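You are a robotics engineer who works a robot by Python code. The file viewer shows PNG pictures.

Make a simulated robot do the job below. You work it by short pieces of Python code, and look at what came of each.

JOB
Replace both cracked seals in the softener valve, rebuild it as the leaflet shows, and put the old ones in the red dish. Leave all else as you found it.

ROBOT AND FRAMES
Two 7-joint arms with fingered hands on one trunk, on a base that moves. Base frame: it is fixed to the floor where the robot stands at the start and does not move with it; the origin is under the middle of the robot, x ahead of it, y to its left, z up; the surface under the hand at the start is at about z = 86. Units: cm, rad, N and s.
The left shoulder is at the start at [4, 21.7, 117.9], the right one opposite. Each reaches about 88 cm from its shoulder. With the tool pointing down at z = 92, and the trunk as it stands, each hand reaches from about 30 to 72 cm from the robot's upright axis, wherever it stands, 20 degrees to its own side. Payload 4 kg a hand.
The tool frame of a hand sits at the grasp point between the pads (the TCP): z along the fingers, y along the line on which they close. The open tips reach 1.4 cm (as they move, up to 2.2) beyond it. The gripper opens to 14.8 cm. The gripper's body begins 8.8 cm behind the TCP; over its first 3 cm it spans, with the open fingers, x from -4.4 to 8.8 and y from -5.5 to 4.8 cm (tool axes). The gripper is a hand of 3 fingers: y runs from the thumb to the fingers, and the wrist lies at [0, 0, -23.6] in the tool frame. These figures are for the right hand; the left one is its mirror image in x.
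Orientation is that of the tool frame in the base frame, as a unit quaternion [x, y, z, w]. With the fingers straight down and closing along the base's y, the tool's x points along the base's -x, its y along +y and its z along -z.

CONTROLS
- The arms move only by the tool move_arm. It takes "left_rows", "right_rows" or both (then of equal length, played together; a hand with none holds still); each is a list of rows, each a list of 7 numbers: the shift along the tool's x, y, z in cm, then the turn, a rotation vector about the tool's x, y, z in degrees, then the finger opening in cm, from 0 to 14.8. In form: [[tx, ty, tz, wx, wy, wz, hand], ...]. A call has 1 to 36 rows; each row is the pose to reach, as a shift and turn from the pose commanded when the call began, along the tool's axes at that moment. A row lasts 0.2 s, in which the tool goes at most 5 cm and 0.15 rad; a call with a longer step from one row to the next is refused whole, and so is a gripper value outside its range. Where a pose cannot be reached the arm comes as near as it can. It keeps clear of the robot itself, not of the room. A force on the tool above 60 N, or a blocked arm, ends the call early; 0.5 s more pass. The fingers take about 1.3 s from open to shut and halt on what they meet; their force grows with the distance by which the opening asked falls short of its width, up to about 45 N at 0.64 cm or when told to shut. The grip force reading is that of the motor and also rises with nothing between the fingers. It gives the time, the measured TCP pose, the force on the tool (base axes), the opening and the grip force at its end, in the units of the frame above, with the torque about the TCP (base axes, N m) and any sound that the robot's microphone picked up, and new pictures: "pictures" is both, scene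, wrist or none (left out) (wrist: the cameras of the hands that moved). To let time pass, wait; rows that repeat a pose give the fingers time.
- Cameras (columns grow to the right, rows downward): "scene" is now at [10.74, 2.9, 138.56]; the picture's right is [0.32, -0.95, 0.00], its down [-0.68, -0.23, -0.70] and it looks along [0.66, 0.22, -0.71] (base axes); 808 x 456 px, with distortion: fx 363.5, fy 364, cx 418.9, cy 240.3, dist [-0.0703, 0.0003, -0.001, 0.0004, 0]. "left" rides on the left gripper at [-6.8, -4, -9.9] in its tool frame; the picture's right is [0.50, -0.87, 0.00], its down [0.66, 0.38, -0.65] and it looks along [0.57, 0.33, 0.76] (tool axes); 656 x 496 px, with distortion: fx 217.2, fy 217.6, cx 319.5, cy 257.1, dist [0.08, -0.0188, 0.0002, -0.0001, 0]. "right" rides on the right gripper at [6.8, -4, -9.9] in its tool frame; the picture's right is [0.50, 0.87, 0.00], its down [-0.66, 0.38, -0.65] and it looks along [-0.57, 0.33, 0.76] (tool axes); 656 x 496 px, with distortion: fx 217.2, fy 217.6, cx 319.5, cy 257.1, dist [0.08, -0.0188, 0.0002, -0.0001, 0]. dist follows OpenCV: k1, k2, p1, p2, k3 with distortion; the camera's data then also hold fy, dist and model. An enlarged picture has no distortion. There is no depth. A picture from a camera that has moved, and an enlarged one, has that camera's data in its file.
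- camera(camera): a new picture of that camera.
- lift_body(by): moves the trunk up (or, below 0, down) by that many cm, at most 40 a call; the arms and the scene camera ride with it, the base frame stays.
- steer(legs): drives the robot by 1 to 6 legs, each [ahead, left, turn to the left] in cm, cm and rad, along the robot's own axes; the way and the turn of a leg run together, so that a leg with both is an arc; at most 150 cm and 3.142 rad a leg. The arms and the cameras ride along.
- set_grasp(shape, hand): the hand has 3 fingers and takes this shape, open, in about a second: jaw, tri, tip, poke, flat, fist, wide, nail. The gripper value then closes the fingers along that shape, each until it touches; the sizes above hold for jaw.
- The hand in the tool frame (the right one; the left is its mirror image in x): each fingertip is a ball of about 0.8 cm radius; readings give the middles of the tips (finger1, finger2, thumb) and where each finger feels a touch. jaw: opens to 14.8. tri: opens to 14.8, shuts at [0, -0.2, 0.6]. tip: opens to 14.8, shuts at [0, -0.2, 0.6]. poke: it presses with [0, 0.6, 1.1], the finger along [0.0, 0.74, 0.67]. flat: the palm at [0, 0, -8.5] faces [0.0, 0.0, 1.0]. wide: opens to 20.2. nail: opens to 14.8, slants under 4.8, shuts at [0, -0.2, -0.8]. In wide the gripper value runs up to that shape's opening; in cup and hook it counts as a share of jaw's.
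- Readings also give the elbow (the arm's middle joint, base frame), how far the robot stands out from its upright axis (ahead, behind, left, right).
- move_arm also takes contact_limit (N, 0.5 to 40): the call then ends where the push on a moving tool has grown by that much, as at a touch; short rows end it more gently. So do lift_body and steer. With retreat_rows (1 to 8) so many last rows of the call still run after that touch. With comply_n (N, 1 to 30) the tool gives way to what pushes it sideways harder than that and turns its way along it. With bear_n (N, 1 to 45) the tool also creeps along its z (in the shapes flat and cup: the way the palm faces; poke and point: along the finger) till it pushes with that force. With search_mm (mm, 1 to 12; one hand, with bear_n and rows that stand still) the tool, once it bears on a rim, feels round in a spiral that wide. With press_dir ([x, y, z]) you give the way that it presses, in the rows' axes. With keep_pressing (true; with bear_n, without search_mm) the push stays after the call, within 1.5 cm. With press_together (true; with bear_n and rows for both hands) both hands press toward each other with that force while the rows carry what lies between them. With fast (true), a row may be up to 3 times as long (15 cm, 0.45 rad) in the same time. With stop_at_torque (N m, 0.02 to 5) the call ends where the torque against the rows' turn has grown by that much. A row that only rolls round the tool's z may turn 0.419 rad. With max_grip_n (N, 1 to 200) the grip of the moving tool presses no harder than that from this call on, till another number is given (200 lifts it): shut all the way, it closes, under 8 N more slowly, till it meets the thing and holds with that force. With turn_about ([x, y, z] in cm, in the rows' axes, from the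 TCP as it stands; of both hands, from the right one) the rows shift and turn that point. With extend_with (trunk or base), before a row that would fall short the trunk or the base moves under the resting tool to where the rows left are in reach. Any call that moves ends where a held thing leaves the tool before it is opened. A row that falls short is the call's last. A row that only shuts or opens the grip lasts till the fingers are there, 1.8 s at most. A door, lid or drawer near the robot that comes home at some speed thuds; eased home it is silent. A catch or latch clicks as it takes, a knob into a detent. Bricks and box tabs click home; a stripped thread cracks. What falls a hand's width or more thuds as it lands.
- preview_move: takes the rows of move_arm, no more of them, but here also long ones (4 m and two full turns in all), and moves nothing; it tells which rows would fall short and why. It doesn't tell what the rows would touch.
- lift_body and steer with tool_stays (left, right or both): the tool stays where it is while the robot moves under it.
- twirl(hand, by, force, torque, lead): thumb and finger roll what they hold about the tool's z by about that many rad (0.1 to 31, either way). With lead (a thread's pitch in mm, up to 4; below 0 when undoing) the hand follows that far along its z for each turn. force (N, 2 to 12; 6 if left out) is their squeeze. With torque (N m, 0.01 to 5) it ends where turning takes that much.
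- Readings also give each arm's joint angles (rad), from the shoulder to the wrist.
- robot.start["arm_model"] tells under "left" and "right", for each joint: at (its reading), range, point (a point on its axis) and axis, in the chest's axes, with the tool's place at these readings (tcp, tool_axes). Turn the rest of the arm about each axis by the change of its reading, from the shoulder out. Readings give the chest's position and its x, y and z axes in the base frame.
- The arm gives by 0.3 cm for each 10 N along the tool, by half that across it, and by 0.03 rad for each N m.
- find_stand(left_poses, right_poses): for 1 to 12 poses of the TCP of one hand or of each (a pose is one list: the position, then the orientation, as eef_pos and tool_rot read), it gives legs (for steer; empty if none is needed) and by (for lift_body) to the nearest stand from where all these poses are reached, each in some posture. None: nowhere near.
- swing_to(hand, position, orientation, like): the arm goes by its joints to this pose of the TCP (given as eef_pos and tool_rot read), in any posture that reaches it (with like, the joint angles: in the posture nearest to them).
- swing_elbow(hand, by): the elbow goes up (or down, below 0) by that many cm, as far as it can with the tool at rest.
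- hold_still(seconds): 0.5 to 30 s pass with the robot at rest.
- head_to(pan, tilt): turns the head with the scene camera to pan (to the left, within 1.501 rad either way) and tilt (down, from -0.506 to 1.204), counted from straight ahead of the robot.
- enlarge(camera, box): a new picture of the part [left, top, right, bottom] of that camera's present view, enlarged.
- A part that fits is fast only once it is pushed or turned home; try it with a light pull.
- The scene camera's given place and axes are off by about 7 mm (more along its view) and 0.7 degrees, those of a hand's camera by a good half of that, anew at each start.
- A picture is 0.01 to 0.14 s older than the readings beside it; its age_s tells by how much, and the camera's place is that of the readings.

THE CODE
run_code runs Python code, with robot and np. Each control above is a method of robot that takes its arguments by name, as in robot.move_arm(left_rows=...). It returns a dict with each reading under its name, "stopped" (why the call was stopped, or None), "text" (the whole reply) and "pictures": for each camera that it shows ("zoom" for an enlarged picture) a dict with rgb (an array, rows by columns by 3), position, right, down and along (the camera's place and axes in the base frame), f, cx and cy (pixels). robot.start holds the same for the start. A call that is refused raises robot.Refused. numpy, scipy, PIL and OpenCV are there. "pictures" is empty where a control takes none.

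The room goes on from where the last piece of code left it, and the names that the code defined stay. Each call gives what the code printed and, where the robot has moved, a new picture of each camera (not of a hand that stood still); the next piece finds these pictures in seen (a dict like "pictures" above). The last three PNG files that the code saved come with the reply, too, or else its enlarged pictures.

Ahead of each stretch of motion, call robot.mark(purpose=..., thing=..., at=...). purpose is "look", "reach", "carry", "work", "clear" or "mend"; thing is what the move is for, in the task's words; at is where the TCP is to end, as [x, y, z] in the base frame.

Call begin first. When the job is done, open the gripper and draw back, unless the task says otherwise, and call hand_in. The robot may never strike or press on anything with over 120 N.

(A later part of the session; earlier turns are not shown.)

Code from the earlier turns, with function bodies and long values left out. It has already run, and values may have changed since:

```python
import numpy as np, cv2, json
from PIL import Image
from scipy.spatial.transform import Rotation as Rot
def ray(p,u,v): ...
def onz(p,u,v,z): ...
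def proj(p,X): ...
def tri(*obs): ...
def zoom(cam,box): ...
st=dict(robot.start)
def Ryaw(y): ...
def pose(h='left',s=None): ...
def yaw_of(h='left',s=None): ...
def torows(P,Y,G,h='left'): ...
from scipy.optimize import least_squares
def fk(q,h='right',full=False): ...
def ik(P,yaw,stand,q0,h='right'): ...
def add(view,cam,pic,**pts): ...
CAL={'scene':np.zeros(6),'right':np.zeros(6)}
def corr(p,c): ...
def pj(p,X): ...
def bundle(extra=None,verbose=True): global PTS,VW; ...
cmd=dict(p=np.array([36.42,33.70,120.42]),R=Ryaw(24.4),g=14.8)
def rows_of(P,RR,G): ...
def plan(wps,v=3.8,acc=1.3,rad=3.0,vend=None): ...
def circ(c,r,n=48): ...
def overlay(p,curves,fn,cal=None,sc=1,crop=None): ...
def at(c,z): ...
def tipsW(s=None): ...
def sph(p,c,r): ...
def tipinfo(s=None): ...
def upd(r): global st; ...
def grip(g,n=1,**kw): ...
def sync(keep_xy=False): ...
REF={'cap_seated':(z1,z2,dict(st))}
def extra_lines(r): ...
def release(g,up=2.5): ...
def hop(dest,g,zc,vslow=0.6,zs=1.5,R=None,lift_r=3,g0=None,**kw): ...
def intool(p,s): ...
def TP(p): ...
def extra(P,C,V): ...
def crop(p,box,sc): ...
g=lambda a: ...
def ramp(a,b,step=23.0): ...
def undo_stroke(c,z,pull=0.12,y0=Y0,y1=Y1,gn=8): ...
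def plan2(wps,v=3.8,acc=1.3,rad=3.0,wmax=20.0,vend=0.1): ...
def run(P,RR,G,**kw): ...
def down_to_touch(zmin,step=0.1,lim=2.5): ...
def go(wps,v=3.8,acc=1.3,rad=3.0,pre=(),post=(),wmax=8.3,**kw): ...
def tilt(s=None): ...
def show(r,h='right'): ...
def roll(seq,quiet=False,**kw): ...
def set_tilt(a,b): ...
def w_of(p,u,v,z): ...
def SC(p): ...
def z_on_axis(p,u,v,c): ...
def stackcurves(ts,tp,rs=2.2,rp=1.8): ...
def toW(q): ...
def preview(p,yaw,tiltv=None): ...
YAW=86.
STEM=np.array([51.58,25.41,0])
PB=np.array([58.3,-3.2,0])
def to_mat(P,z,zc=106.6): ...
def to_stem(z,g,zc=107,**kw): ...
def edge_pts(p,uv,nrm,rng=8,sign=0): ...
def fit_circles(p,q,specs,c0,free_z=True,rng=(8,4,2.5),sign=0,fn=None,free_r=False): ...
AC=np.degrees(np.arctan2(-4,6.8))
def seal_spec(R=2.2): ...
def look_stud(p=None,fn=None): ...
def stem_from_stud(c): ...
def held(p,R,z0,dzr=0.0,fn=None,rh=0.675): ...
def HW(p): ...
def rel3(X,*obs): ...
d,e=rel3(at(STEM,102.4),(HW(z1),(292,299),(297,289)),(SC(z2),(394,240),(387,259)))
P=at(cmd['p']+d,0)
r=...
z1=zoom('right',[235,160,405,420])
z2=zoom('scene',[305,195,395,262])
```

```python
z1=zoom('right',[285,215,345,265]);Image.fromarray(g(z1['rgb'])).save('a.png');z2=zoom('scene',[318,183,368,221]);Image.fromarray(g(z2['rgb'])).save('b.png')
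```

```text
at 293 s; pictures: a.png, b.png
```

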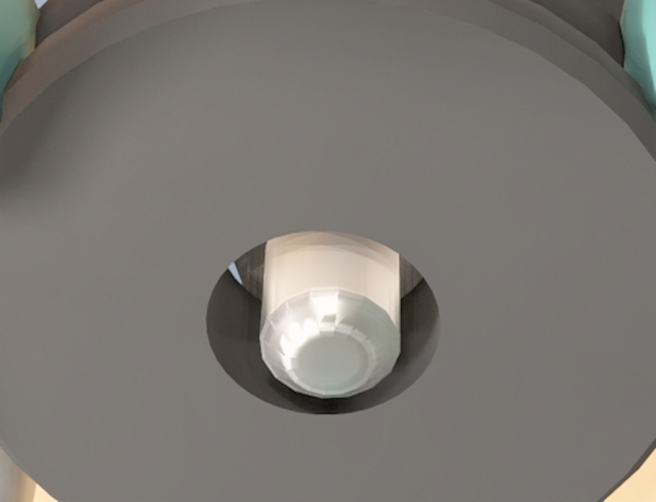

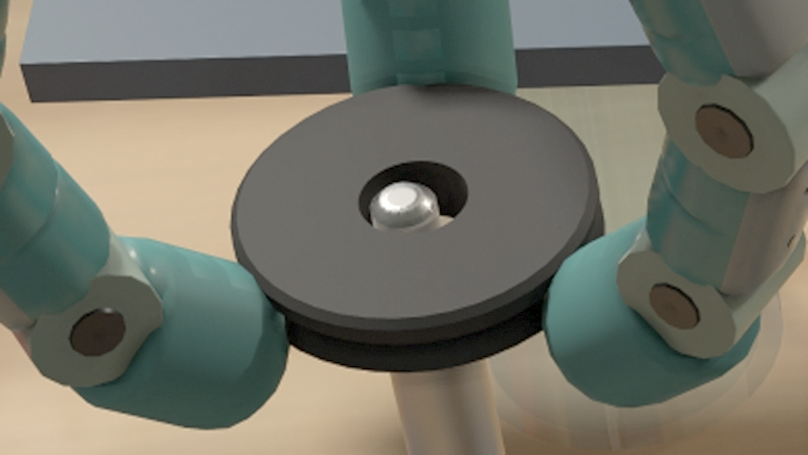

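```python
d,e=rel3(at(STEM,102.4),(HW(z1),(323,323),(331,363)),(SC(z2),(413.5,197),(401,197)));print('tip - hole',d,e)
za=zoom('right',[265,195,365,285])
def fit_tilted(views,c0,specf):
    """joint fit of centre and tilt; views: (pic, camera, specs)"""
    x=np.r_[c0,0,0,np.zeros(2)]
    def pts(x,specs,k=1,da=0):
        Rm=Rot.from_rotvec([x[3],x[4],0])
        return x[:3]+Rm.apply(np.vstack([np.c_[k*r_*np.cos(np.radians(a)+da),k*r_*np.sin(np.radians(a)+da),dz+0*np.array(a)] for r_,dz,a in specs]))
    for rg in (16,8,4,2.5):
        E=[]
        for i,(p,q,specs) in enumerate(views):
            sh=x[5:7]*i
            uv=pj(q,pts(x,specs));tn=pj(q,pts(x,specs,1,1e-3))-uv;tn/=np.linalg.norm(tn,axis=1)[:,None];n=np.c_[tn[:,1],-tn[:,0]]
            E.append((edge_pts(p,uv+sh,n,rg)[0],n))
        f=lambda x:np.concatenate([((pj(q,pts(x,specs))+x[5:7]*i-e)*n).sum(1) for i,((p,q,specs),(e,n)) in enumerate(zip(views,E))]+[1e-3*x[5:7]])
        s=least_squares(f,x,loss='cauchy',f_scale=0.7);x=s.x
    return x,np.median(np.abs(s.fun)),pts
spec=[(2.3,0.12,AC+np.r_[np.arange(95,160,3.),np.arange(200,266,3.)]),(2.3,0.68,AC+np.arange(-40,41,3.)),(0.675,0,np.arange(0,360,10.))]
x,e,pf=fit_tilted([(za,TP(za),spec)],[-0.05,-0.1,-0.05],None);print(x[:3],np.degrees(x[3:5]),e)
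pg=dict(za);pg.update({a:TP(za)[a] for a in ('position','right','down','along')});pg['rgb']=g(za['rgb']);overlay(pg,[pf(x,spec)],'a.png',None,2)
nW=pose('right')[1].apply(Rot.from_rotvec([x[3],x[4],0]).apply([0,0,1]));print('down axis of seal in base',nW,np.degrees(nW[:2]))
```

```text
tip - hole [-0.12  0.14  0.14] [ 0.4  -0.48 -1.11 -0.65]
[-0.11 -0.08  0.07] [-1.29 -0.96] 0.4952501552287698
down axis of seal in base [-0.02  0.02 -1.  ] [-1.21  1.05]
at 293 s; pictures: a.png
```

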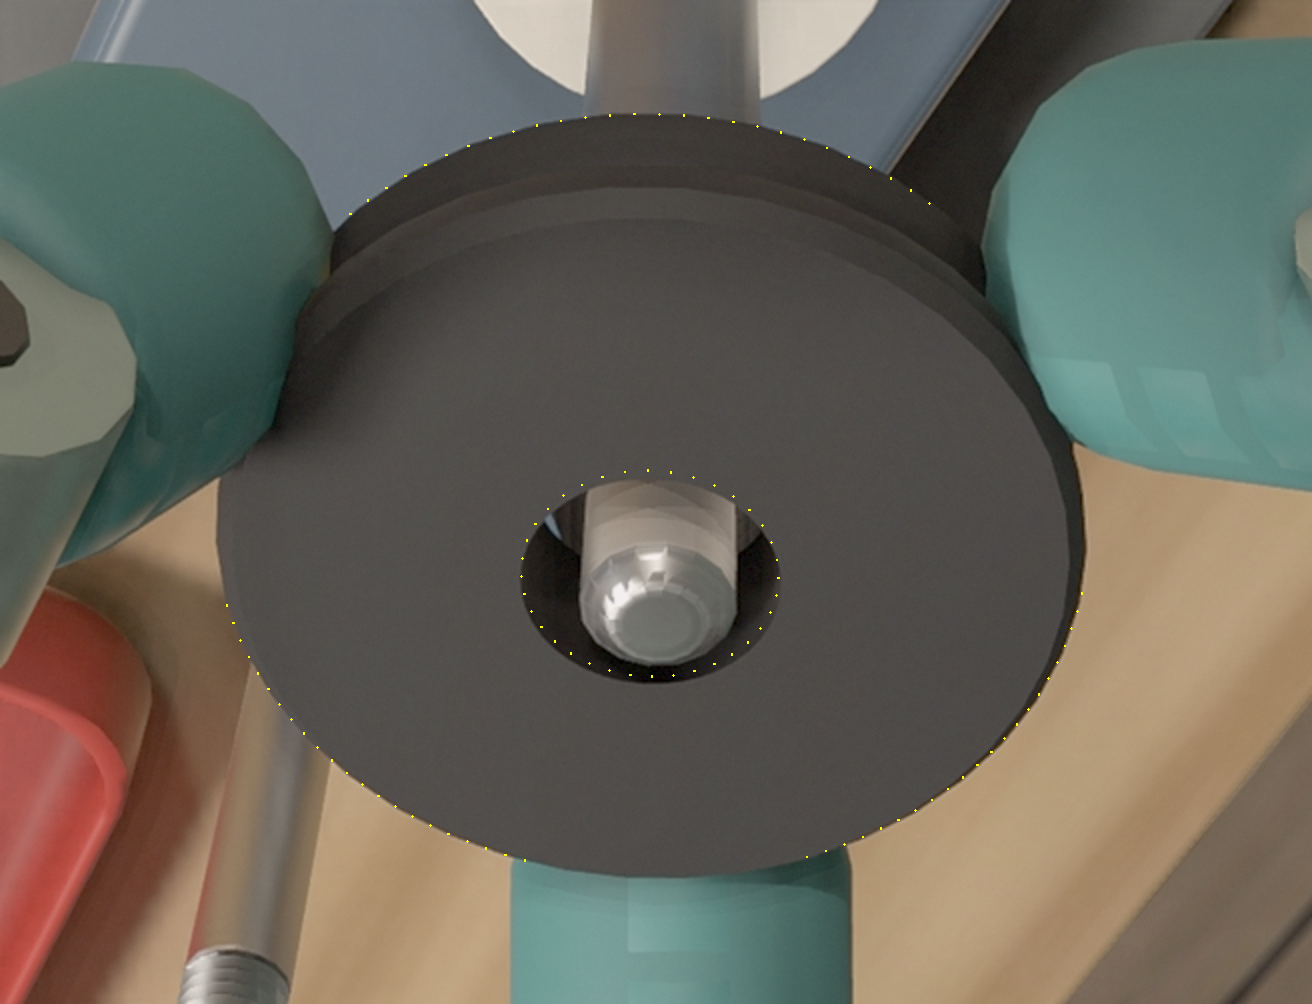

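```python
P=at(cmd['p']+[-0.12,0.16,0],0);z0=cmd['p'][2]
seq=[(at(P,z0+0.1),YAW,0),(at(P,z0+0.08),YAW,0)]+[(at(P,z),YAW,0) for z in np.arange(z0-0.08,101.0,-0.2)]
r=roll(seq,contact_limit=3)
if r['stopped']: sync(True)
z1=zoom('right',[285,215,345,265]);Image.fromarray(g(z1['rgb'])).save('a.png');z2=zoom('scene',[318,183,368,221]);Image.fromarray(g(z2['rgb'])).save('b.png')
```

```text
stopped: stopped in row 5 (right hand): the force | t 294.5 | pos [51.33, 25.46, 102.1] | yaw 85.8 tilt [0. 0.] | F [0.8, 0.9, 2.2] | M [-0.01, -0.01, 0.01] | w 3.88 | gf 8.1
   rows 7 cmd [ 51.33  25.46 101.2 ] d [-0.  -0.   0.9] meanF None j7 1.028
   >> ["stopped in row 5 (right hand): the force on the tool changed by as much as was asked; the commanded pose now lies on the row's line, as far along as the tool got"]
at 294 s; pictures: scene, a.png, b.png
```

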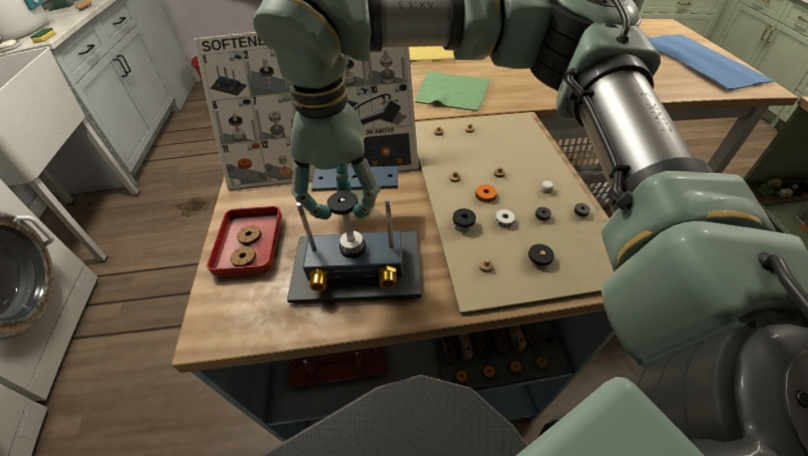

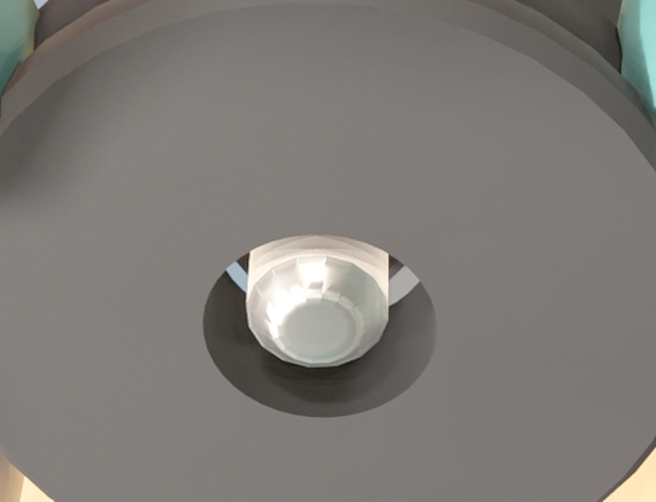

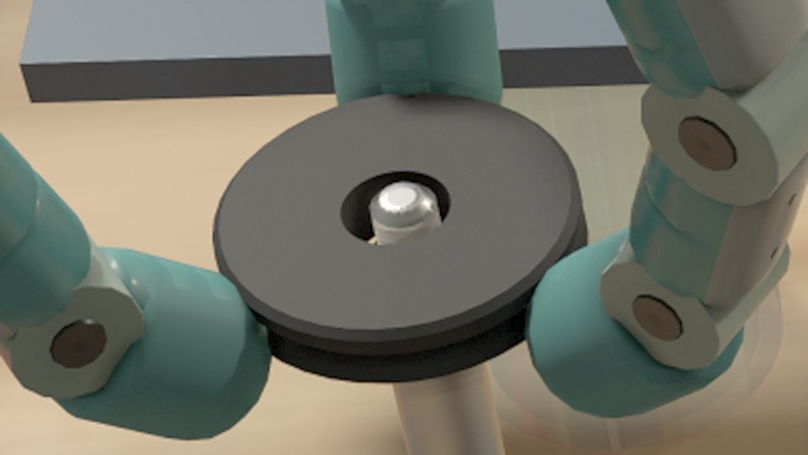

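```python
d,e=rel3(at(STEM,102.4),(HW(z1),(320,326),(317,332)),(SC(z2),(396,208),(400,197)));print('tip - hole',d,e)
pb=onz(TP(z1),328,231,0.85);pt=onz(TP(z1),320,326,0.05);print('bottom - top hole centre (base)',pose('right')[1].apply(pb-pt))
p0=cmd['p'].copy();dv=np.array([0.10,-0.12,0])
robot.mark(purpose="work",thing="new seal",at=list(at(p0+dv,101.5)))
seq=[(p0+dv*f+[0,0,-dz],YAW,0) for f,dz in [(0.25,0.02),(0.5,0.04),(0.75,0.07),(1,0.10),(1,0.16),(1,0.25),(1,0.4),(1,0.6)]]
r=roll(seq,contact_limit=3)
if r['stopped']: sync(True)
z1=zoom('right',[285,215,345,265]);Image.fromarray(g(z1['rgb'])).save('a.png');z2=zoom('scene',[318,183,368,221]);Image.fromarray(g(z2['rgb'])).save('b.png')
```

```text
tip - hole [ 0.04 -0.06  0.14] [ 0.28 -0.33 -0.78 -0.45]
bottom - top hole centre (base) [ 0.01 -0.11 -0.8 ]
stopped: None | t 296.6 | pos [51.27, 25.48, 101.31] | yaw 85.7 tilt [0.08 0.08] | F [0.1, 0.3, 0.8] | M [-0.01, -0.03, 0.02] | w 3.96 | gf 7.9
   rows 8 cmd [ 51.43  25.34 101.5 ] d [-0.16  0.14 -0.19] meanF None j7 1.035
at 297 s; pictures: scene, right, a.png, b.png
```

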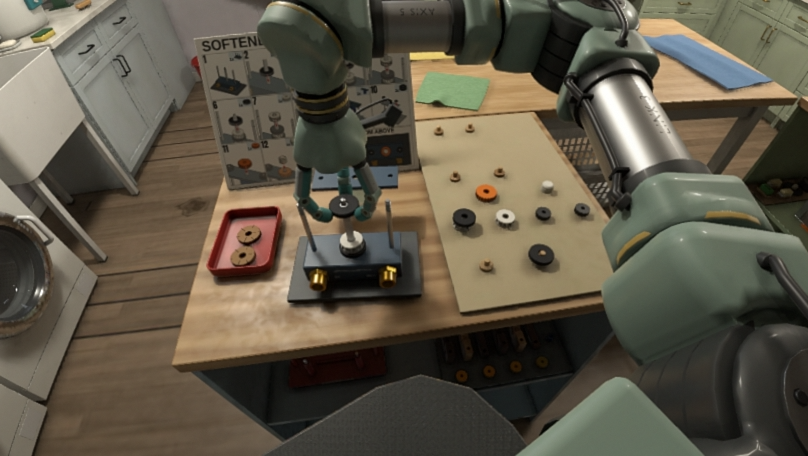

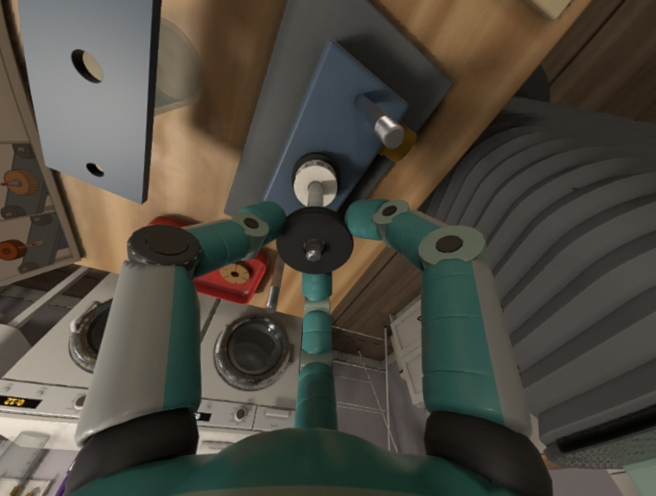

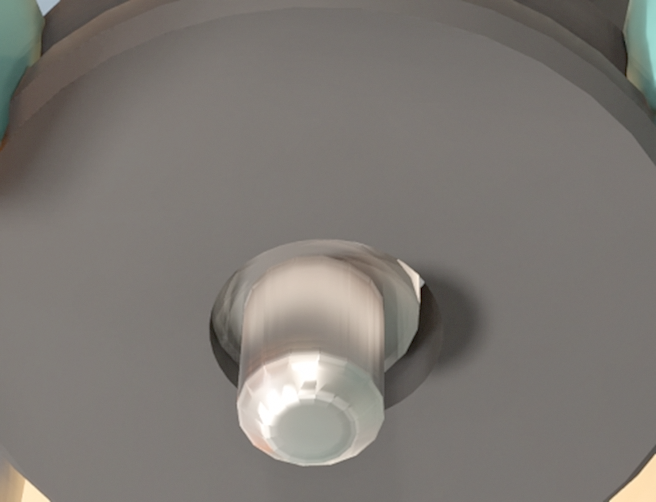

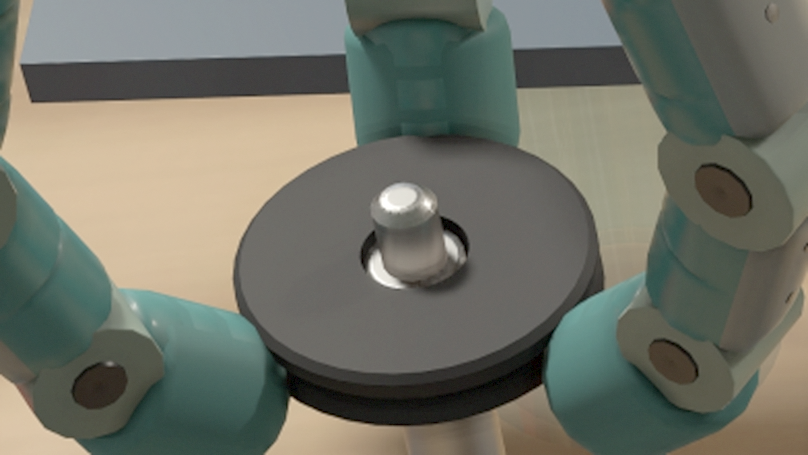

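```python
robot.mark(purpose="carry",thing="new seal",at=list(at(cmd['p'],94.4)))
P=at(cmd['p']+[0.02,0,0],0)
r=go([dict(p=at(P,95.0),v=1.0)],contact_limit=3)
if r['stopped']: sync(True)
else: r=down_to_touch(94.2,lim=2)
tipinfo()
z1=zoom('right',[235,160,405,420]);z2=zoom('scene',[305,195,395,262])
```

```text
stopped: None | t 299.7 | pos [51.38, 25.38, 94.86] | yaw 85.7 tilt [0.08 0.08] | F [-0.1, 0.9, 0.6] | M [0.01, 0.03, 0.0] | w 3.97 | gf 8.2
   rows 8 cmd [51.45 25.34 95.  ] d [-0.07  0.04 -0.14] meanF None j7 1.1
stopped: stopped in row 8 (right hand): the force | t 302.0 | pos [51.4, 25.32, 94.24] | yaw 85.9 tilt [-0.16  0.01] | F [0.3, 0.2, 1.6] | M [-0.02, 0.01, 0.0] | w 3.96 | gf 8.1
   rows 8 cmd [51.45 25.34 94.2 ] d [-0.05 -0.02  0.04] meanF None j7 1.103
   >> ["stopped in row 8 (right hand): the force on the tool changed by as much as was asked; the commanded pose now lies on the row's line, as far along as the tool got"]
   tips [[2.31, 1.25, 0.62], [-2.38, 1.21, 0.64], [0.02, -2.76, 0.47]] centre tool [-0.02 -0.08] dia 3.77 world [51.48 25.34 93.66] {'right_touch': [[1.89, 0.99, 0.61], [-1.79, 0.98, 0.61], [0.08, -2.26, 0.53]]}
at 302 s; pictures: scene, right, 302_zoom.png, 303_zoom.png
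```

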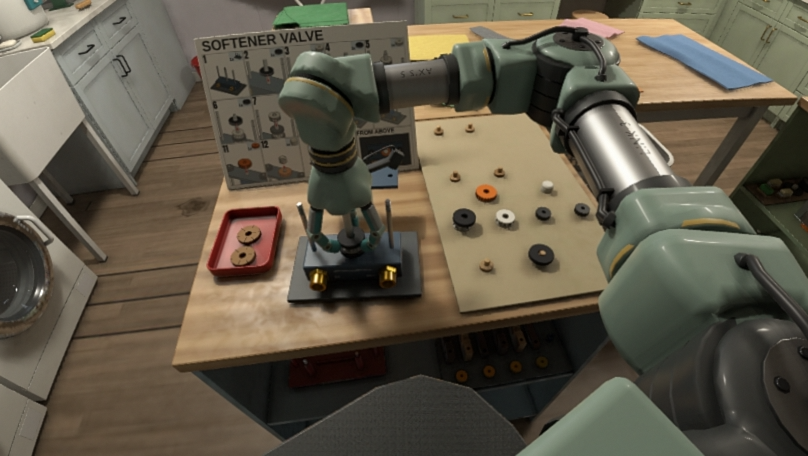

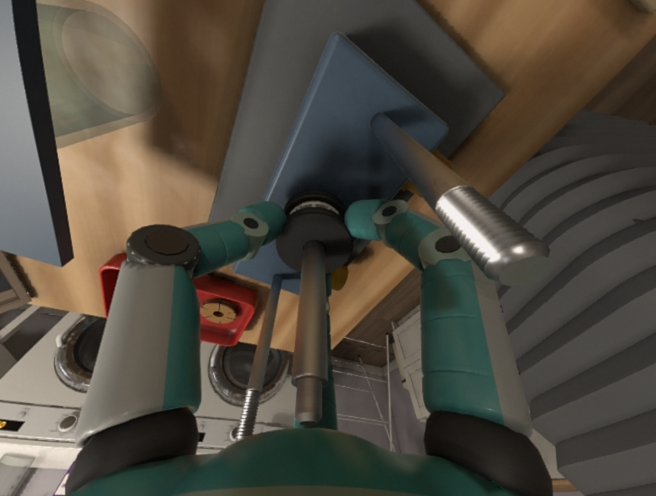

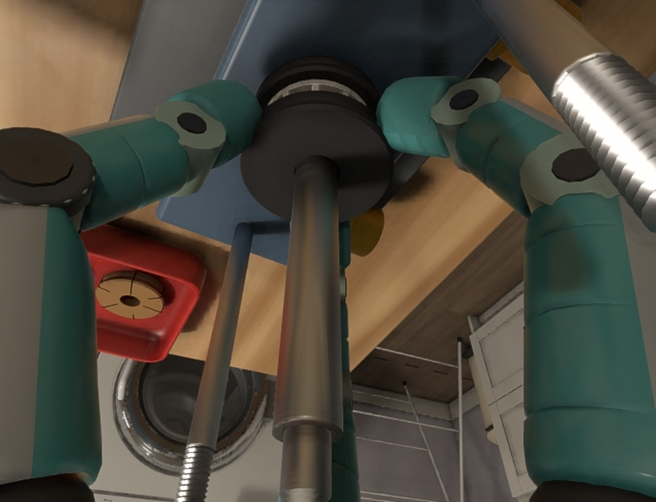

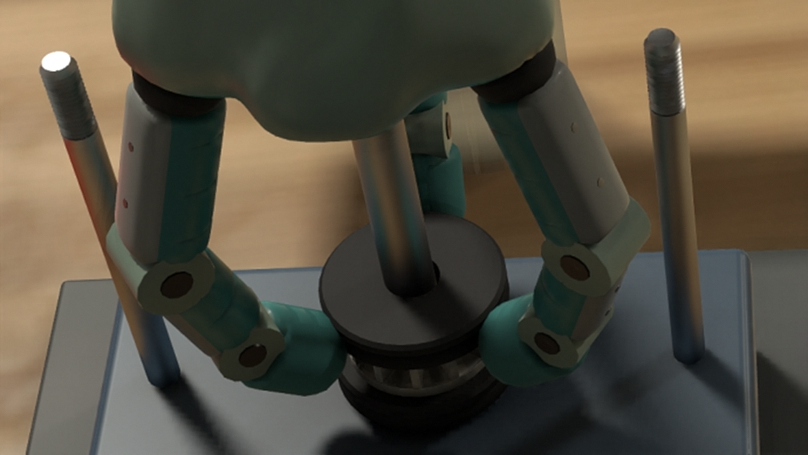

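```python
def from_stem(P,z,g,zc=107.2,zs=1.5):
    return go([dict(p=at(cmd['p'],min(104.5,zc-1)),r=0,v=2.6),dict(p=at(cmd['p'],zc),r=2.5),dict(p=at(P,zc),g=g,r=7),dict(p=at(P,z+zs),r=0),dict(p=at(P,z),v=0.5)])
robot.mark(purpose="clear",thing="new seal",at=list(at(cmd['p'],105)))
r=grip(5.4,quiet=True)
robot.mark(purpose="reach",thing="middle spacer",at=[58.4,-3.2,88.45])
r=from_stem(PB+[0.08,0,0],88.47,4.7)
za=zoom('right',[235,160,405,320]);z2=zoom('scene',[305,195,395,262])
def spacer_fit(p,z0=0.25,fn=None): return fit_circles(p,TP(p),[(1.85,0,AC+np.r_[np.arange(60,160,3.),np.arange(200,301,3.)]),(0.675,0,np.arange(0,360,12.))],[0,0,z0],rng=(14,6,2.5),fn=fn)
print('spacer',spacer_fit(za),'ref sp3 parked',spacer_fit(REF['sp3_parked'][0]),'ref sp2 parked',spacer_fit(REF['sp2_parked'][0]))
```

```text
stopped: None | t 309.2 | pos [58.24, -2.96, 88.66] | yaw 85.9 tilt [-0.16  0.01] | F [-0.1, 0.2, -0.5] | M [-0.01, 0.01, 0.0] | w 4.66 | gf 0.0
   rows 23 cmd [58.38 -3.2  88.47] d [-0.14  0.24  0.19] meanF None j7 0.522
spacer (array([0.12, 0.02, 0.53]), 1.0, 0.26006544262863585) ref sp3 parked (array([-0.19,  0.16,  0.17]), 1.0, 0.22992677560203217) ref sp2 parked (array([-0.03, -0.05,  0.38]), 1.0, 0.25580603026903814)
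at 309 s; pictures: scene, right, 307_zoom.png, 308_zoom.png
```

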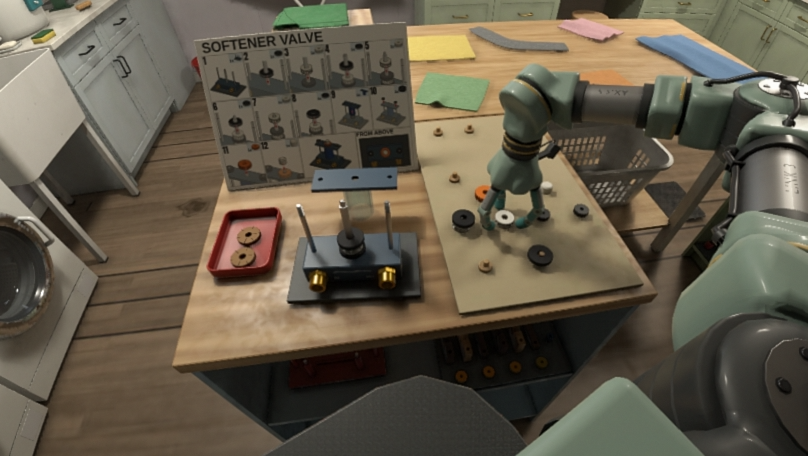

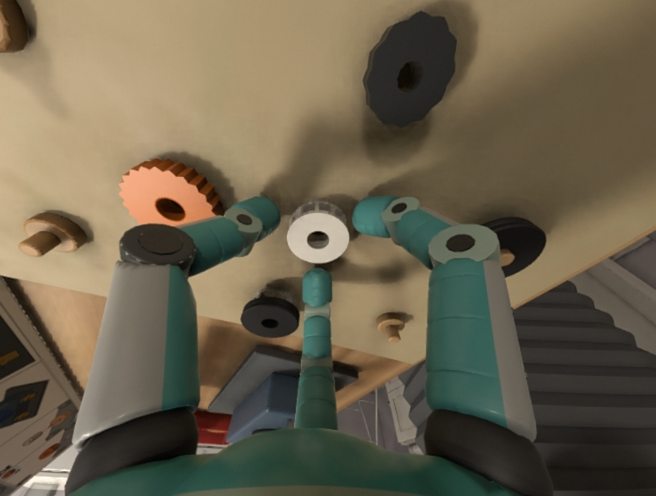

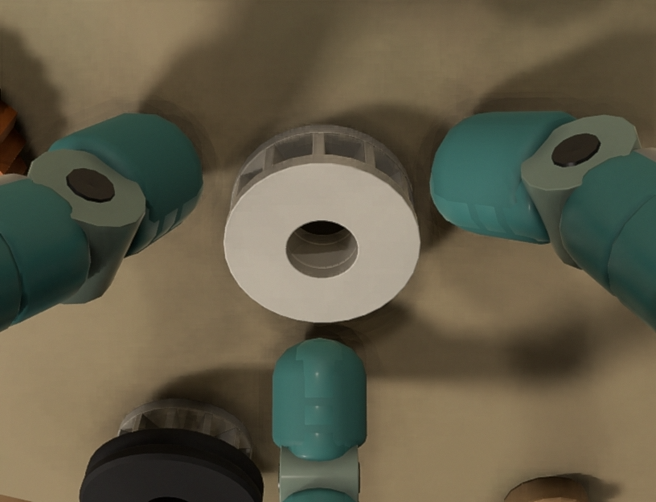

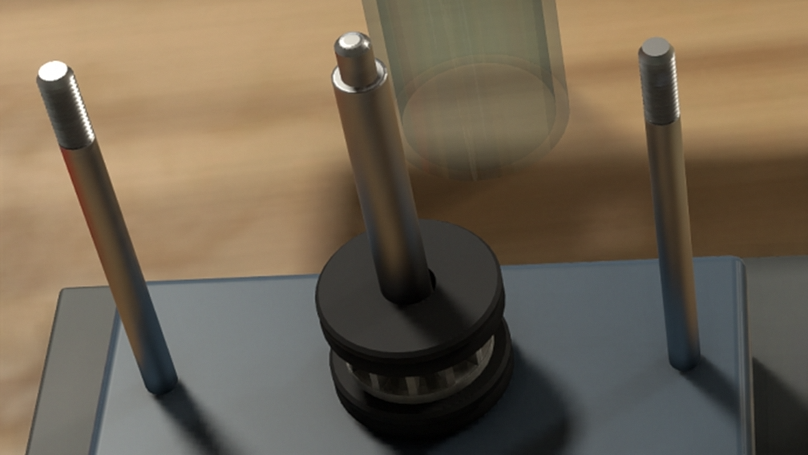

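```python
print(st['trunk travel left (down, up)'],st['chest position'],z2['position'])
q=SC(z2);print('stem top',z_on_axis(q,350,39,STEM),'seal top',z_on_axis(q,408,287,STEM))
STEM=np.array([51.52,25.37,0])
p=cmd['p']+[0,-0.05,-0.2]
r=run([p,p,p],None,[4.4,0,0],max_grip_n=8);tipinfo()
def carry_to_stem(z,zc=107.2,off=(0,0)):
    T=STEM+[off[0],off[1],0]
    return go([dict(p=cmd['p']+[0,0,2.0],v=1.0,r=0),dict(p=at(cmd['p'],zc),r=7),dict(p=at(T,zc),r=2.0),dict(p=at(T,z+0.6),v=1.2,r=0),dict(p=at(T,z),v=0.25)])
if 2.7<r['right_grip_width']<3.6 and r['right_grip_force']>3:
    robot.mark(purpose="carry",thing="middle spacer",at=list(at(STEM,96.1)))
    r=carry_to_stem(104.7);tipinfo()
    z1=zoom('right',[235,160,405,320])
    h=fit_circles(z1,TP(z1),[(1.85,0,AC+np.r_[np.arange(100,160,3.),np.arange(200,261,3.),np.arange(-30,31,3.)]),(0.675,0,np.arange(0,360,12.))],[0,0,0.25],rng=(14,6,2.5),fn='b.png');print('held',h)
    cs,k,e=look_stud(fn='a.png');ts=stem_from_stud(cs);print('stud',cs,k,e,'stem in tool',ts)
```

```text
[-35.3, 15.3] [0.86, 20.38, 118.38] [ 11.03  20.24 138.58]
stem top [ 51.59  25.36 102.44] seal top [51.6  25.27 94.44]
stopped: None | t 310.7 | pos [58.31, -3.14, 88.29] | yaw 85.9 tilt [-0.08  0.08] | F [0.3, -0.5, -0.2] | M [-0.02, 0.02, -0.02] | w 3.14 | gf 8.1
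   rows 3 cmd [58.38 -3.25 88.27] d [-0.07  0.11  0.02] meanF [0.33, 0.23, 0.33] j7 0.524
   tips [[2.05, 1.17, 0.44], [-2.0, 1.12, 0.53], [0.01, -2.15, 0.6]] centre tool [0.04 0.12] dia 2.94 world [58.19 -3.17 87.77] {'right_touch': [[1.64, 1.01, 0.5], [-1.52, 1.02, 0.52], [-0.04, -1.56, 0.55]]}
stopped: None | t 315.7 | pos [51.63, 25.4, 104.68] | yaw 85.9 tilt [0. 0.] | F [-0.1, 0.2, 0.4] | M [-0.01, 0.04, -0.02] | w 3.13 | gf 8.4
   rows 20 cmd [ 51.52  25.37 104.7 ] d [ 0.11  0.03 -0.02] meanF None j7 0.981
   tips [[2.05, 1.17, 0.44], [-2.0, 1.12, 0.53], [0.01, -2.15, 0.6]] centre tool [0.04 0.12] dia 2.94 world [ 51.51  25.37 104.16] {'right_touch': [[1.58, 1.01, 0.55], [-1.31, 0.98, 0.51], [0.04, -1.64, 0.64]]}
held (array([ 0.34, -0.08, -0.32]), 1.0, 1.1817535200926645)
stud [6.53 0.04 2.91] 1.0719787023425733 1.0450405506062337 stem in tool [0.07 0.03 2.91]
at 316 s; pictures: scene, right, b.png, a.png
```

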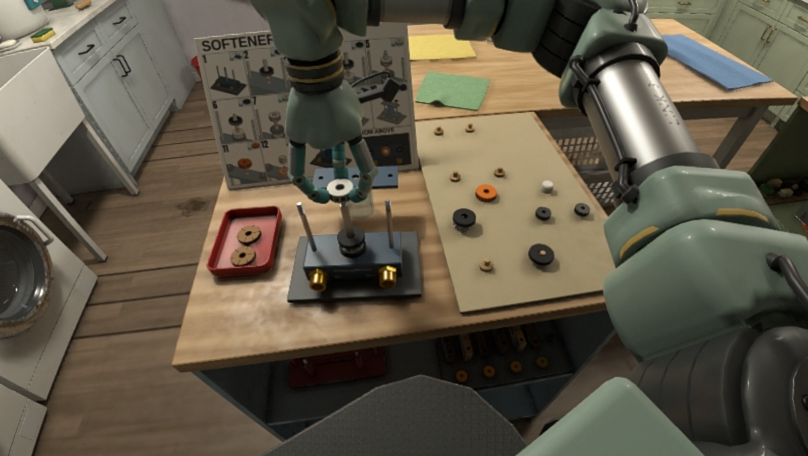

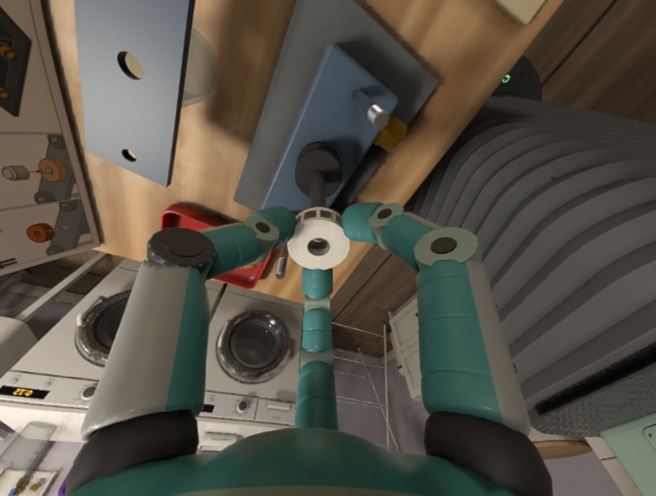

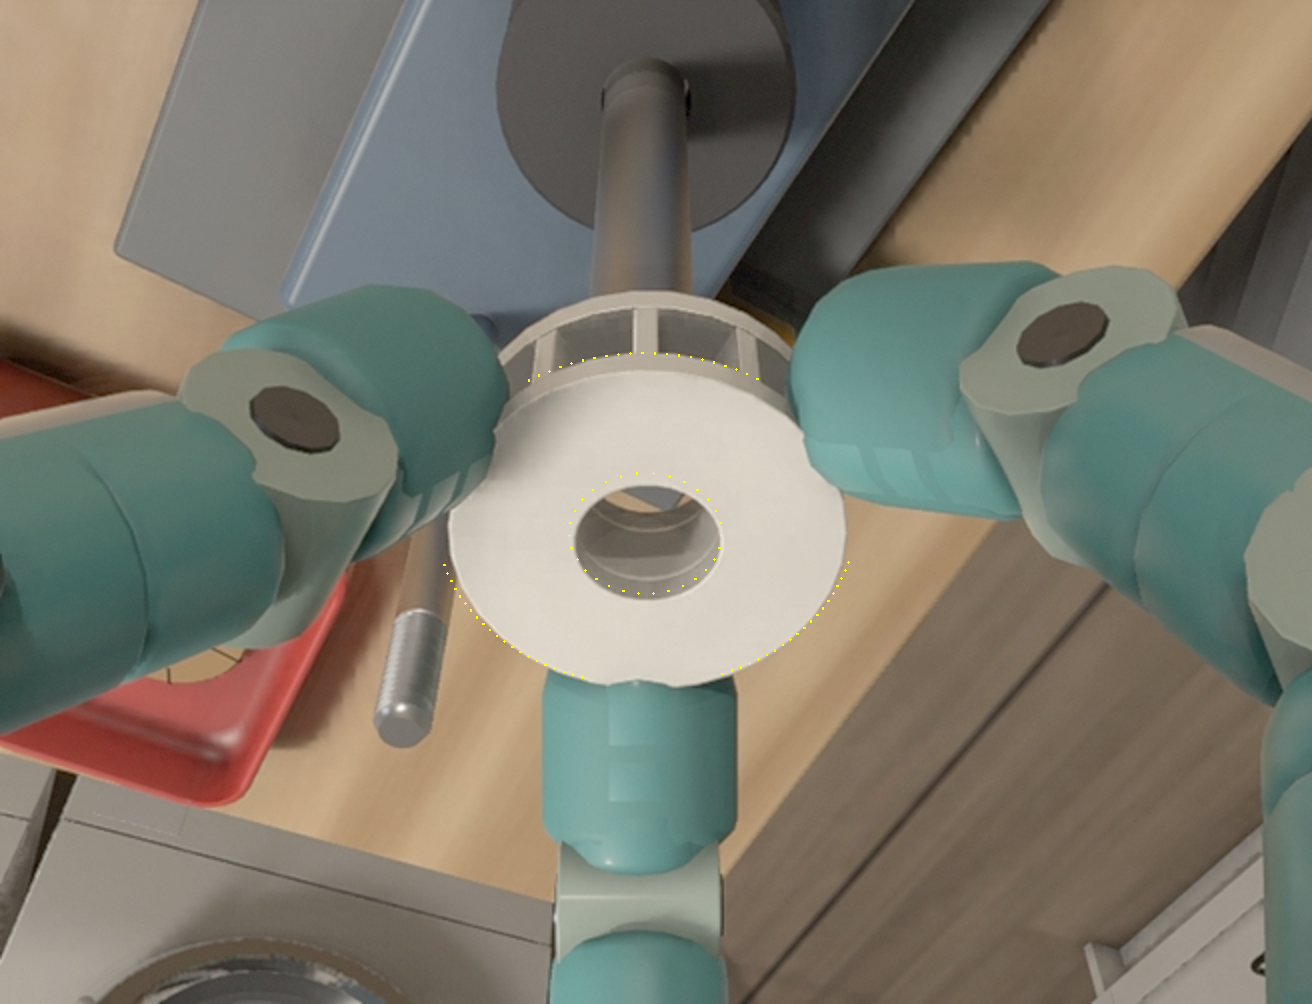

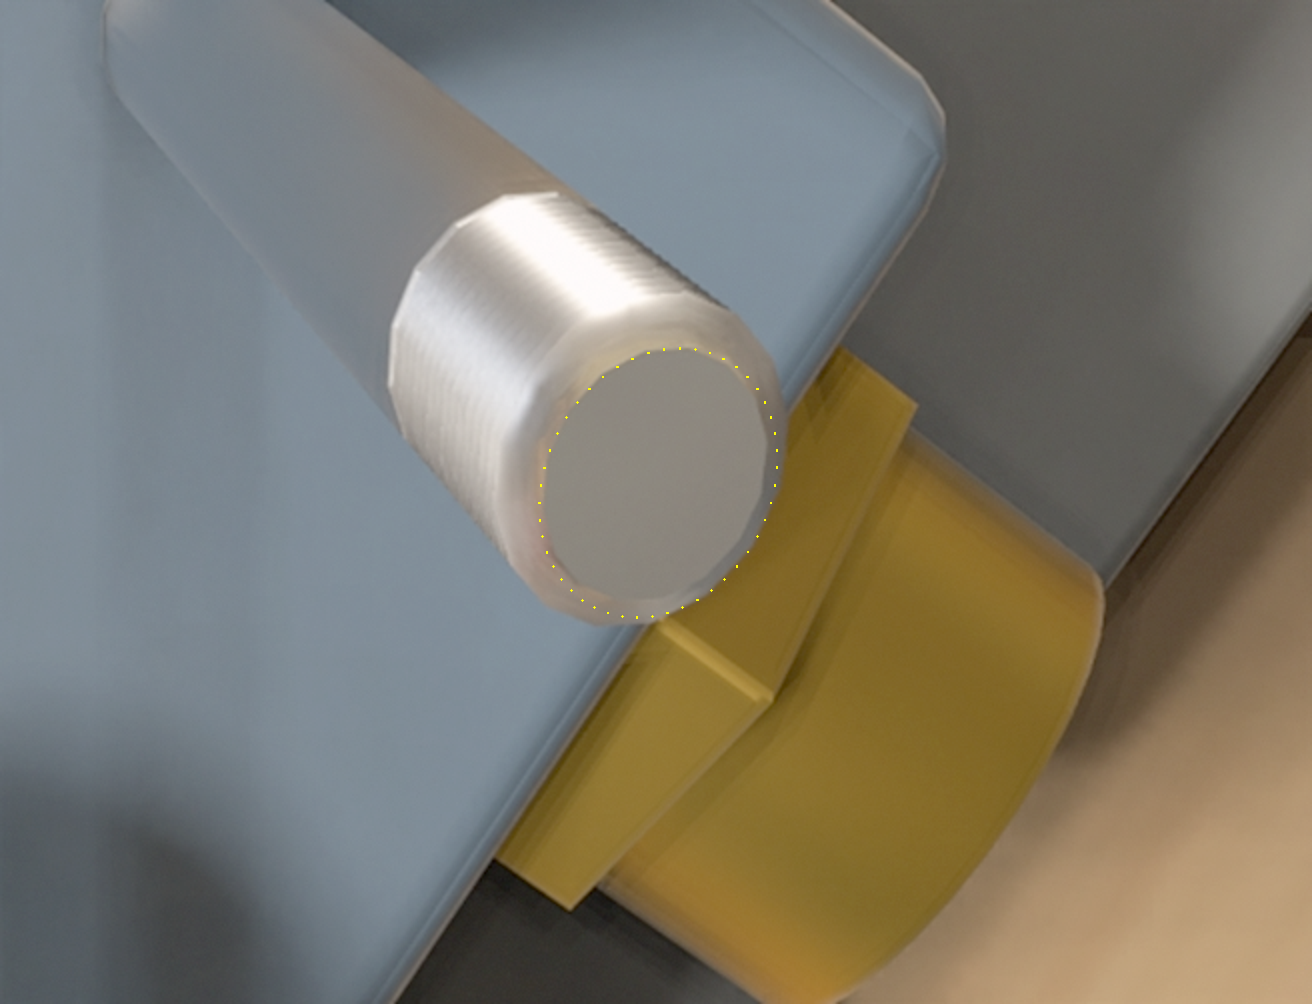

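```python
def rod_fit(p,q,c,R,zs,rng=(12,5,2.5)):
    """sideways place of a vertical rod, from its two outlines; returns a point on its axis and pixel marks"""
    c=at(c,0).astype(float)
    for rg in rng:
        h=(c-q['position'])*[1,1,0];D=np.linalg.norm(h);h/=D;n3=np.array([-h[1],h[0],0])
        def P(s,k):
            return np.vstack([np.array([at(c+n3*(s+sg*R*k)-h*R*R/D,z) for z in zs]) for sg in (1,-1)])
        uv=pj(q,P(0,1));t=pj(q,P(0,1)+[0,0,.01])-uv;t/=np.linalg.norm(t,axis=1)[:,None];n=np.c_[t[:,1],-t[:,0]]
        e,w=edge_pts(p,uv,n,rg)
        s=least_squares(lambda x:np.r_[((pj(q,P(*x))-e)*n).sum(1),20*(x[1]-1)],[0,1],loss='cauchy',f_scale=0.6)
        mk=P(*s.x);c=c+n3*s.x[0]
    return c,n3,mk,float(np.median(np.abs(s.fun))),s.x[1]
def align(R,ztop,dzr=0.0,rh=0.675,target=None,rodR=0.6,zs_h=None,zs_s=None,hole=True):
    """offset (stem - hole of the held part) in the base frame from the bearings in the two cameras"""
    T=STEM if target is None else target
    pp,_=pose('right');zt=pp[2]-ztop;out=[];ims=[]
    for cam in ('right','scene'):
        if cam=='right': p=zoom('right',[255,165,385,285]);q=HW(p);zs=np.linspace(zt-7.2,zt-5.2,12) if zs_h is None else zs_h
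        else:
            u,v=proj(corr(seen_scene(),CAL['scene']),at(T,zt-1.6));p=zoom('scene',[u-42,v-30,u+42,v+30]);q=SC(p);zs=np.linspace(zt-5.0,zt-3.4,12) if zs_s is None else zs_s
        c,n3,mk,e1,k1=rod_fit(p,q,T,rodR,zs)
        ac=np.degrees(np.arctan2(*(q['position']-at(T,0))[[1,0]]))
        arcs=ac+(np.r_[np.arange(98,160,3.),np.arange(200,263,3.)] if cam=='right' else np.r_[np.arange(85,158,3.),np.arange(202,276,3.)])
        spec=[(R,-dzr,arcs)]+([(rh,0,np.arange(0,360,10.))] if hole else [])
        cc,k,e2=fit_circles(p,q,spec,at(pp+(c-at(T,0)),zt),free_z=False,free_r=True,rng=(16,7,3))
        h=(cc-q['position'])*[1,1,0];nn=np.array([-h[1],h[0],0])/np.linalg.norm(h)
        out.append((nn[:2],float(nn@(c-cc))));print('  ',cam,'lateral',round(out[-1][1],3),'fit',round(e1,2),round(k1,2),round(e2,2),round(k,3),'full',(c-cc)[:2])
        pg=dict(p);pg.update({a:q[a] for a in ('position','right','down','along')});pg['rgb']=g(p['rgb'])
        overlay(pg,[np.vstack([cc+np.c_[k*r_*np.cos(np.radians(a)),k*r_*np.sin(np.radians(a)),dz+0*a] for r_,dz,a in spec]),mk],'t.png',None,1);ims.append(np.array(Image.open('t.png')))
    import os;os.remove('t.png')
    H=min(i.shape[0] for i in ims);Image.fromarray(np.hstack([i[:H] for i in ims])).save('a.png')
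    d=np.linalg.solve(np.array([o[0] for o in out]),[o[1] for o in out]);print('   stem - hole',np.round(d,3));return np.r_[d,0]
def seen_scene(): return robot.camera(camera='scene')['pictures']['scene']
d=align(1.85,0.1)
```

```text
right lateral -0.074 fit 0.31 0.98 0.25 0.999 full [ 0.1  -0.04]
   scene lateral -0.052 fit 0.15 1.01 0.26 0.981 full [-0.22 -0.08]
   stem - hole [ 0.1  -0.04]
at 316 s; pictures: a.png
```

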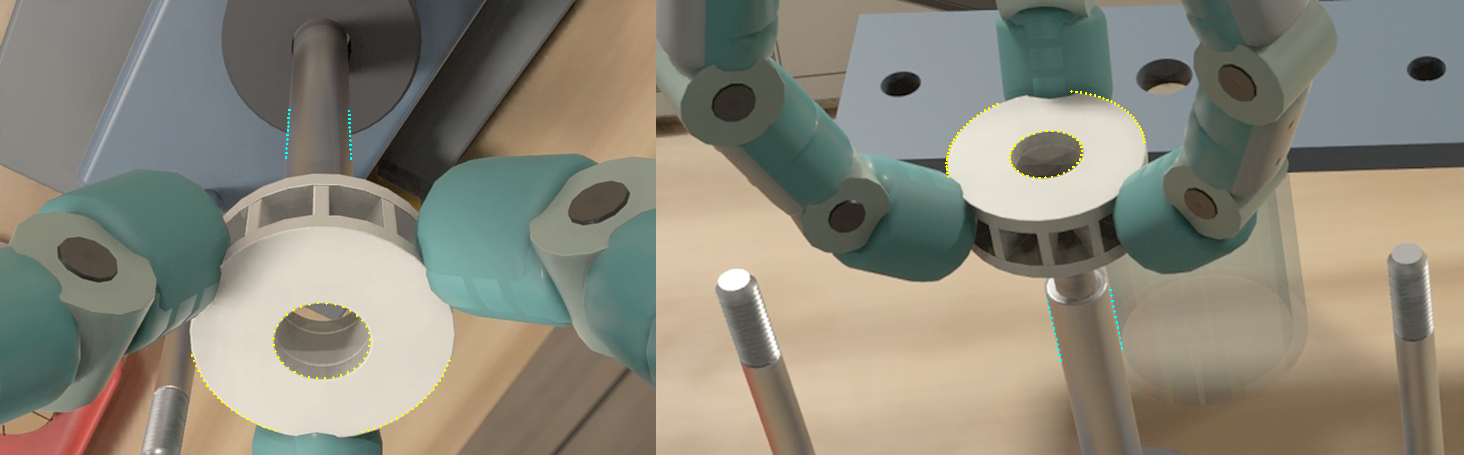

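```python
def thread(d,zsh,zseat,lim=2.5):
    """zsh: TCP height at which the part's underside meets the stem's shoulder"""
    P=at(cmd['p']+d,0)
    r=go([dict(p=at(P,cmd['p'][2]-0.4),r=0.2,v=0.4),dict(p=at(P,zsh+0.3),v=0.4,r=0),dict(p=at(P,zsh-0.5),v=0.2,r=0),dict(p=at(P,zseat+0.5),v=0.5,r=0),dict(p=at(P,zseat-0.4),v=0.12)],contact_limit=lim)
    if r['stopped']: sync(True)
    return r
r=thread(d,103.0,96.0);tipinfo()
z1=zoom('right',[255,165,385,380]);z2=zoom('scene',[305,180,395,262])
```

```text
stopped: stopped in row 9 (right hand): the force | t 318.0 | pos [51.64, 25.34, 102.71] | yaw 85.9 tilt [0. 0.] | F [0.3, -0.8, 1.8] | M [0.01, 0.02, 0.02] | w 3.14 | gf 8.1
   rows 28 cmd [51.62 25.33 95.6 ] d [0.02 0.01 7.11] meanF None j7 1.005
   >> ["stopped in row 9 (right hand): the force on the tool changed by as much as was asked; the commanded pose now lies on the row's line, as far along as the tool got"]
   tips [[2.05, 1.17, 0.44], [-2.03, 1.21, 0.56], [0.07, -2.13, 0.54]] centre tool [-0.    0.16] dia 2.97 world [ 51.48  25.35 102.2 ] {'right_touch': [[1.47, 1.12, 0.54], [-1.52, 0.98, 0.49], [-0.01, -1.51, 0.48]]}
at 318 s; pictures: scene, right, 319_zoom.png, 320_zoom.png
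```

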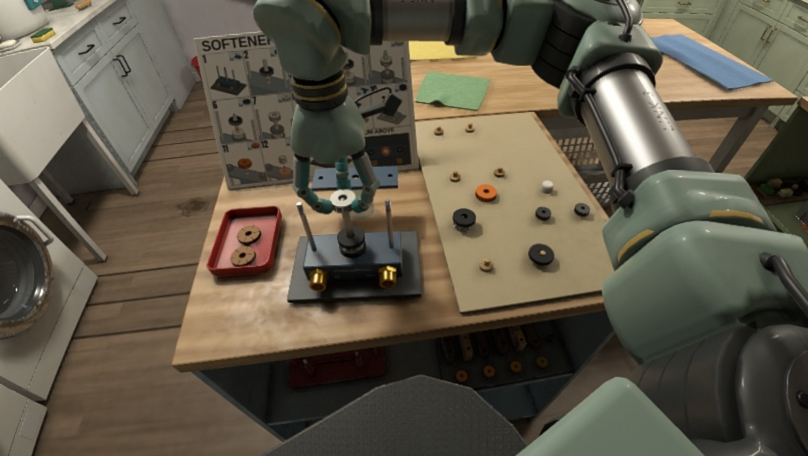

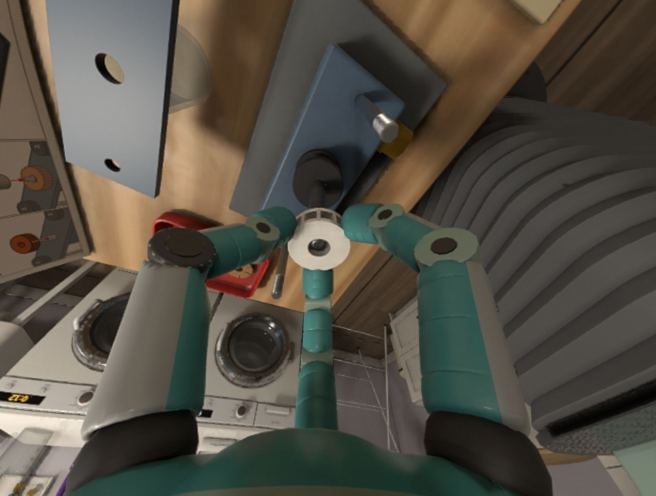

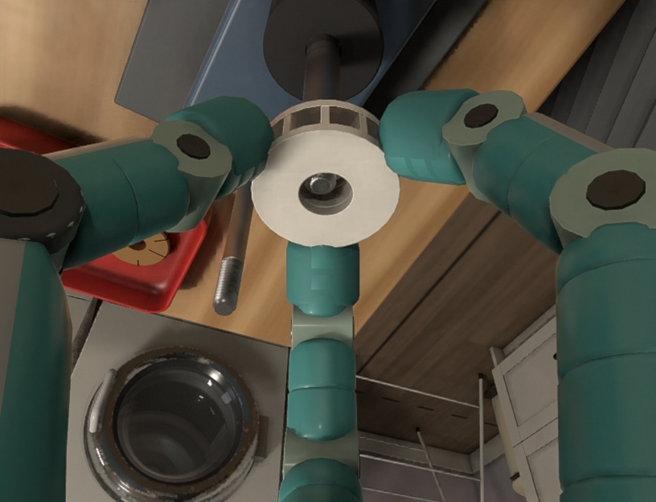

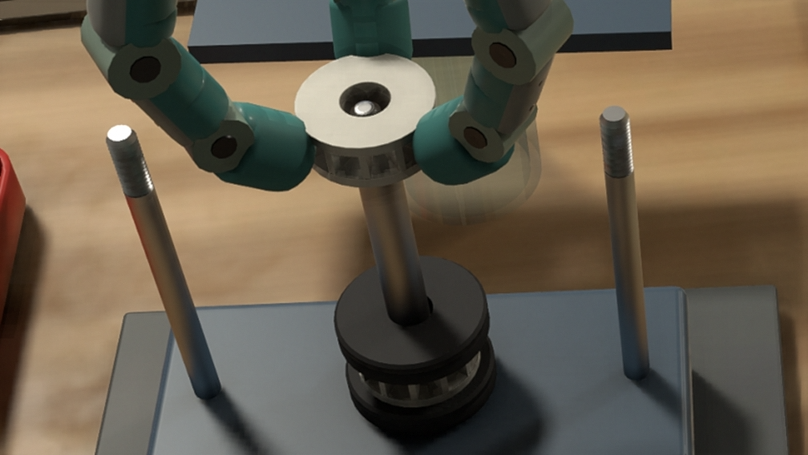

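```python
z1=zoom('right',[288,215,348,265]);Image.fromarray(g(z1['rgb'])).save('c.png');z2=zoom('scene',[318,181,368,219]);Image.fromarray(z2['rgb']).save('b.png')
d=align(1.85,0.0)
```

```text
right lateral -0.122 fit 0.23 1.01 0.26 0.989 full [0.11 0.05]
   scene lateral 0.058 fit 0.62 0.99 0.24 0.977 full [-0.1   0.04]
   stem - hole [0.1  0.07]
at 318 s; pictures: c.png, b.png, a.png
```

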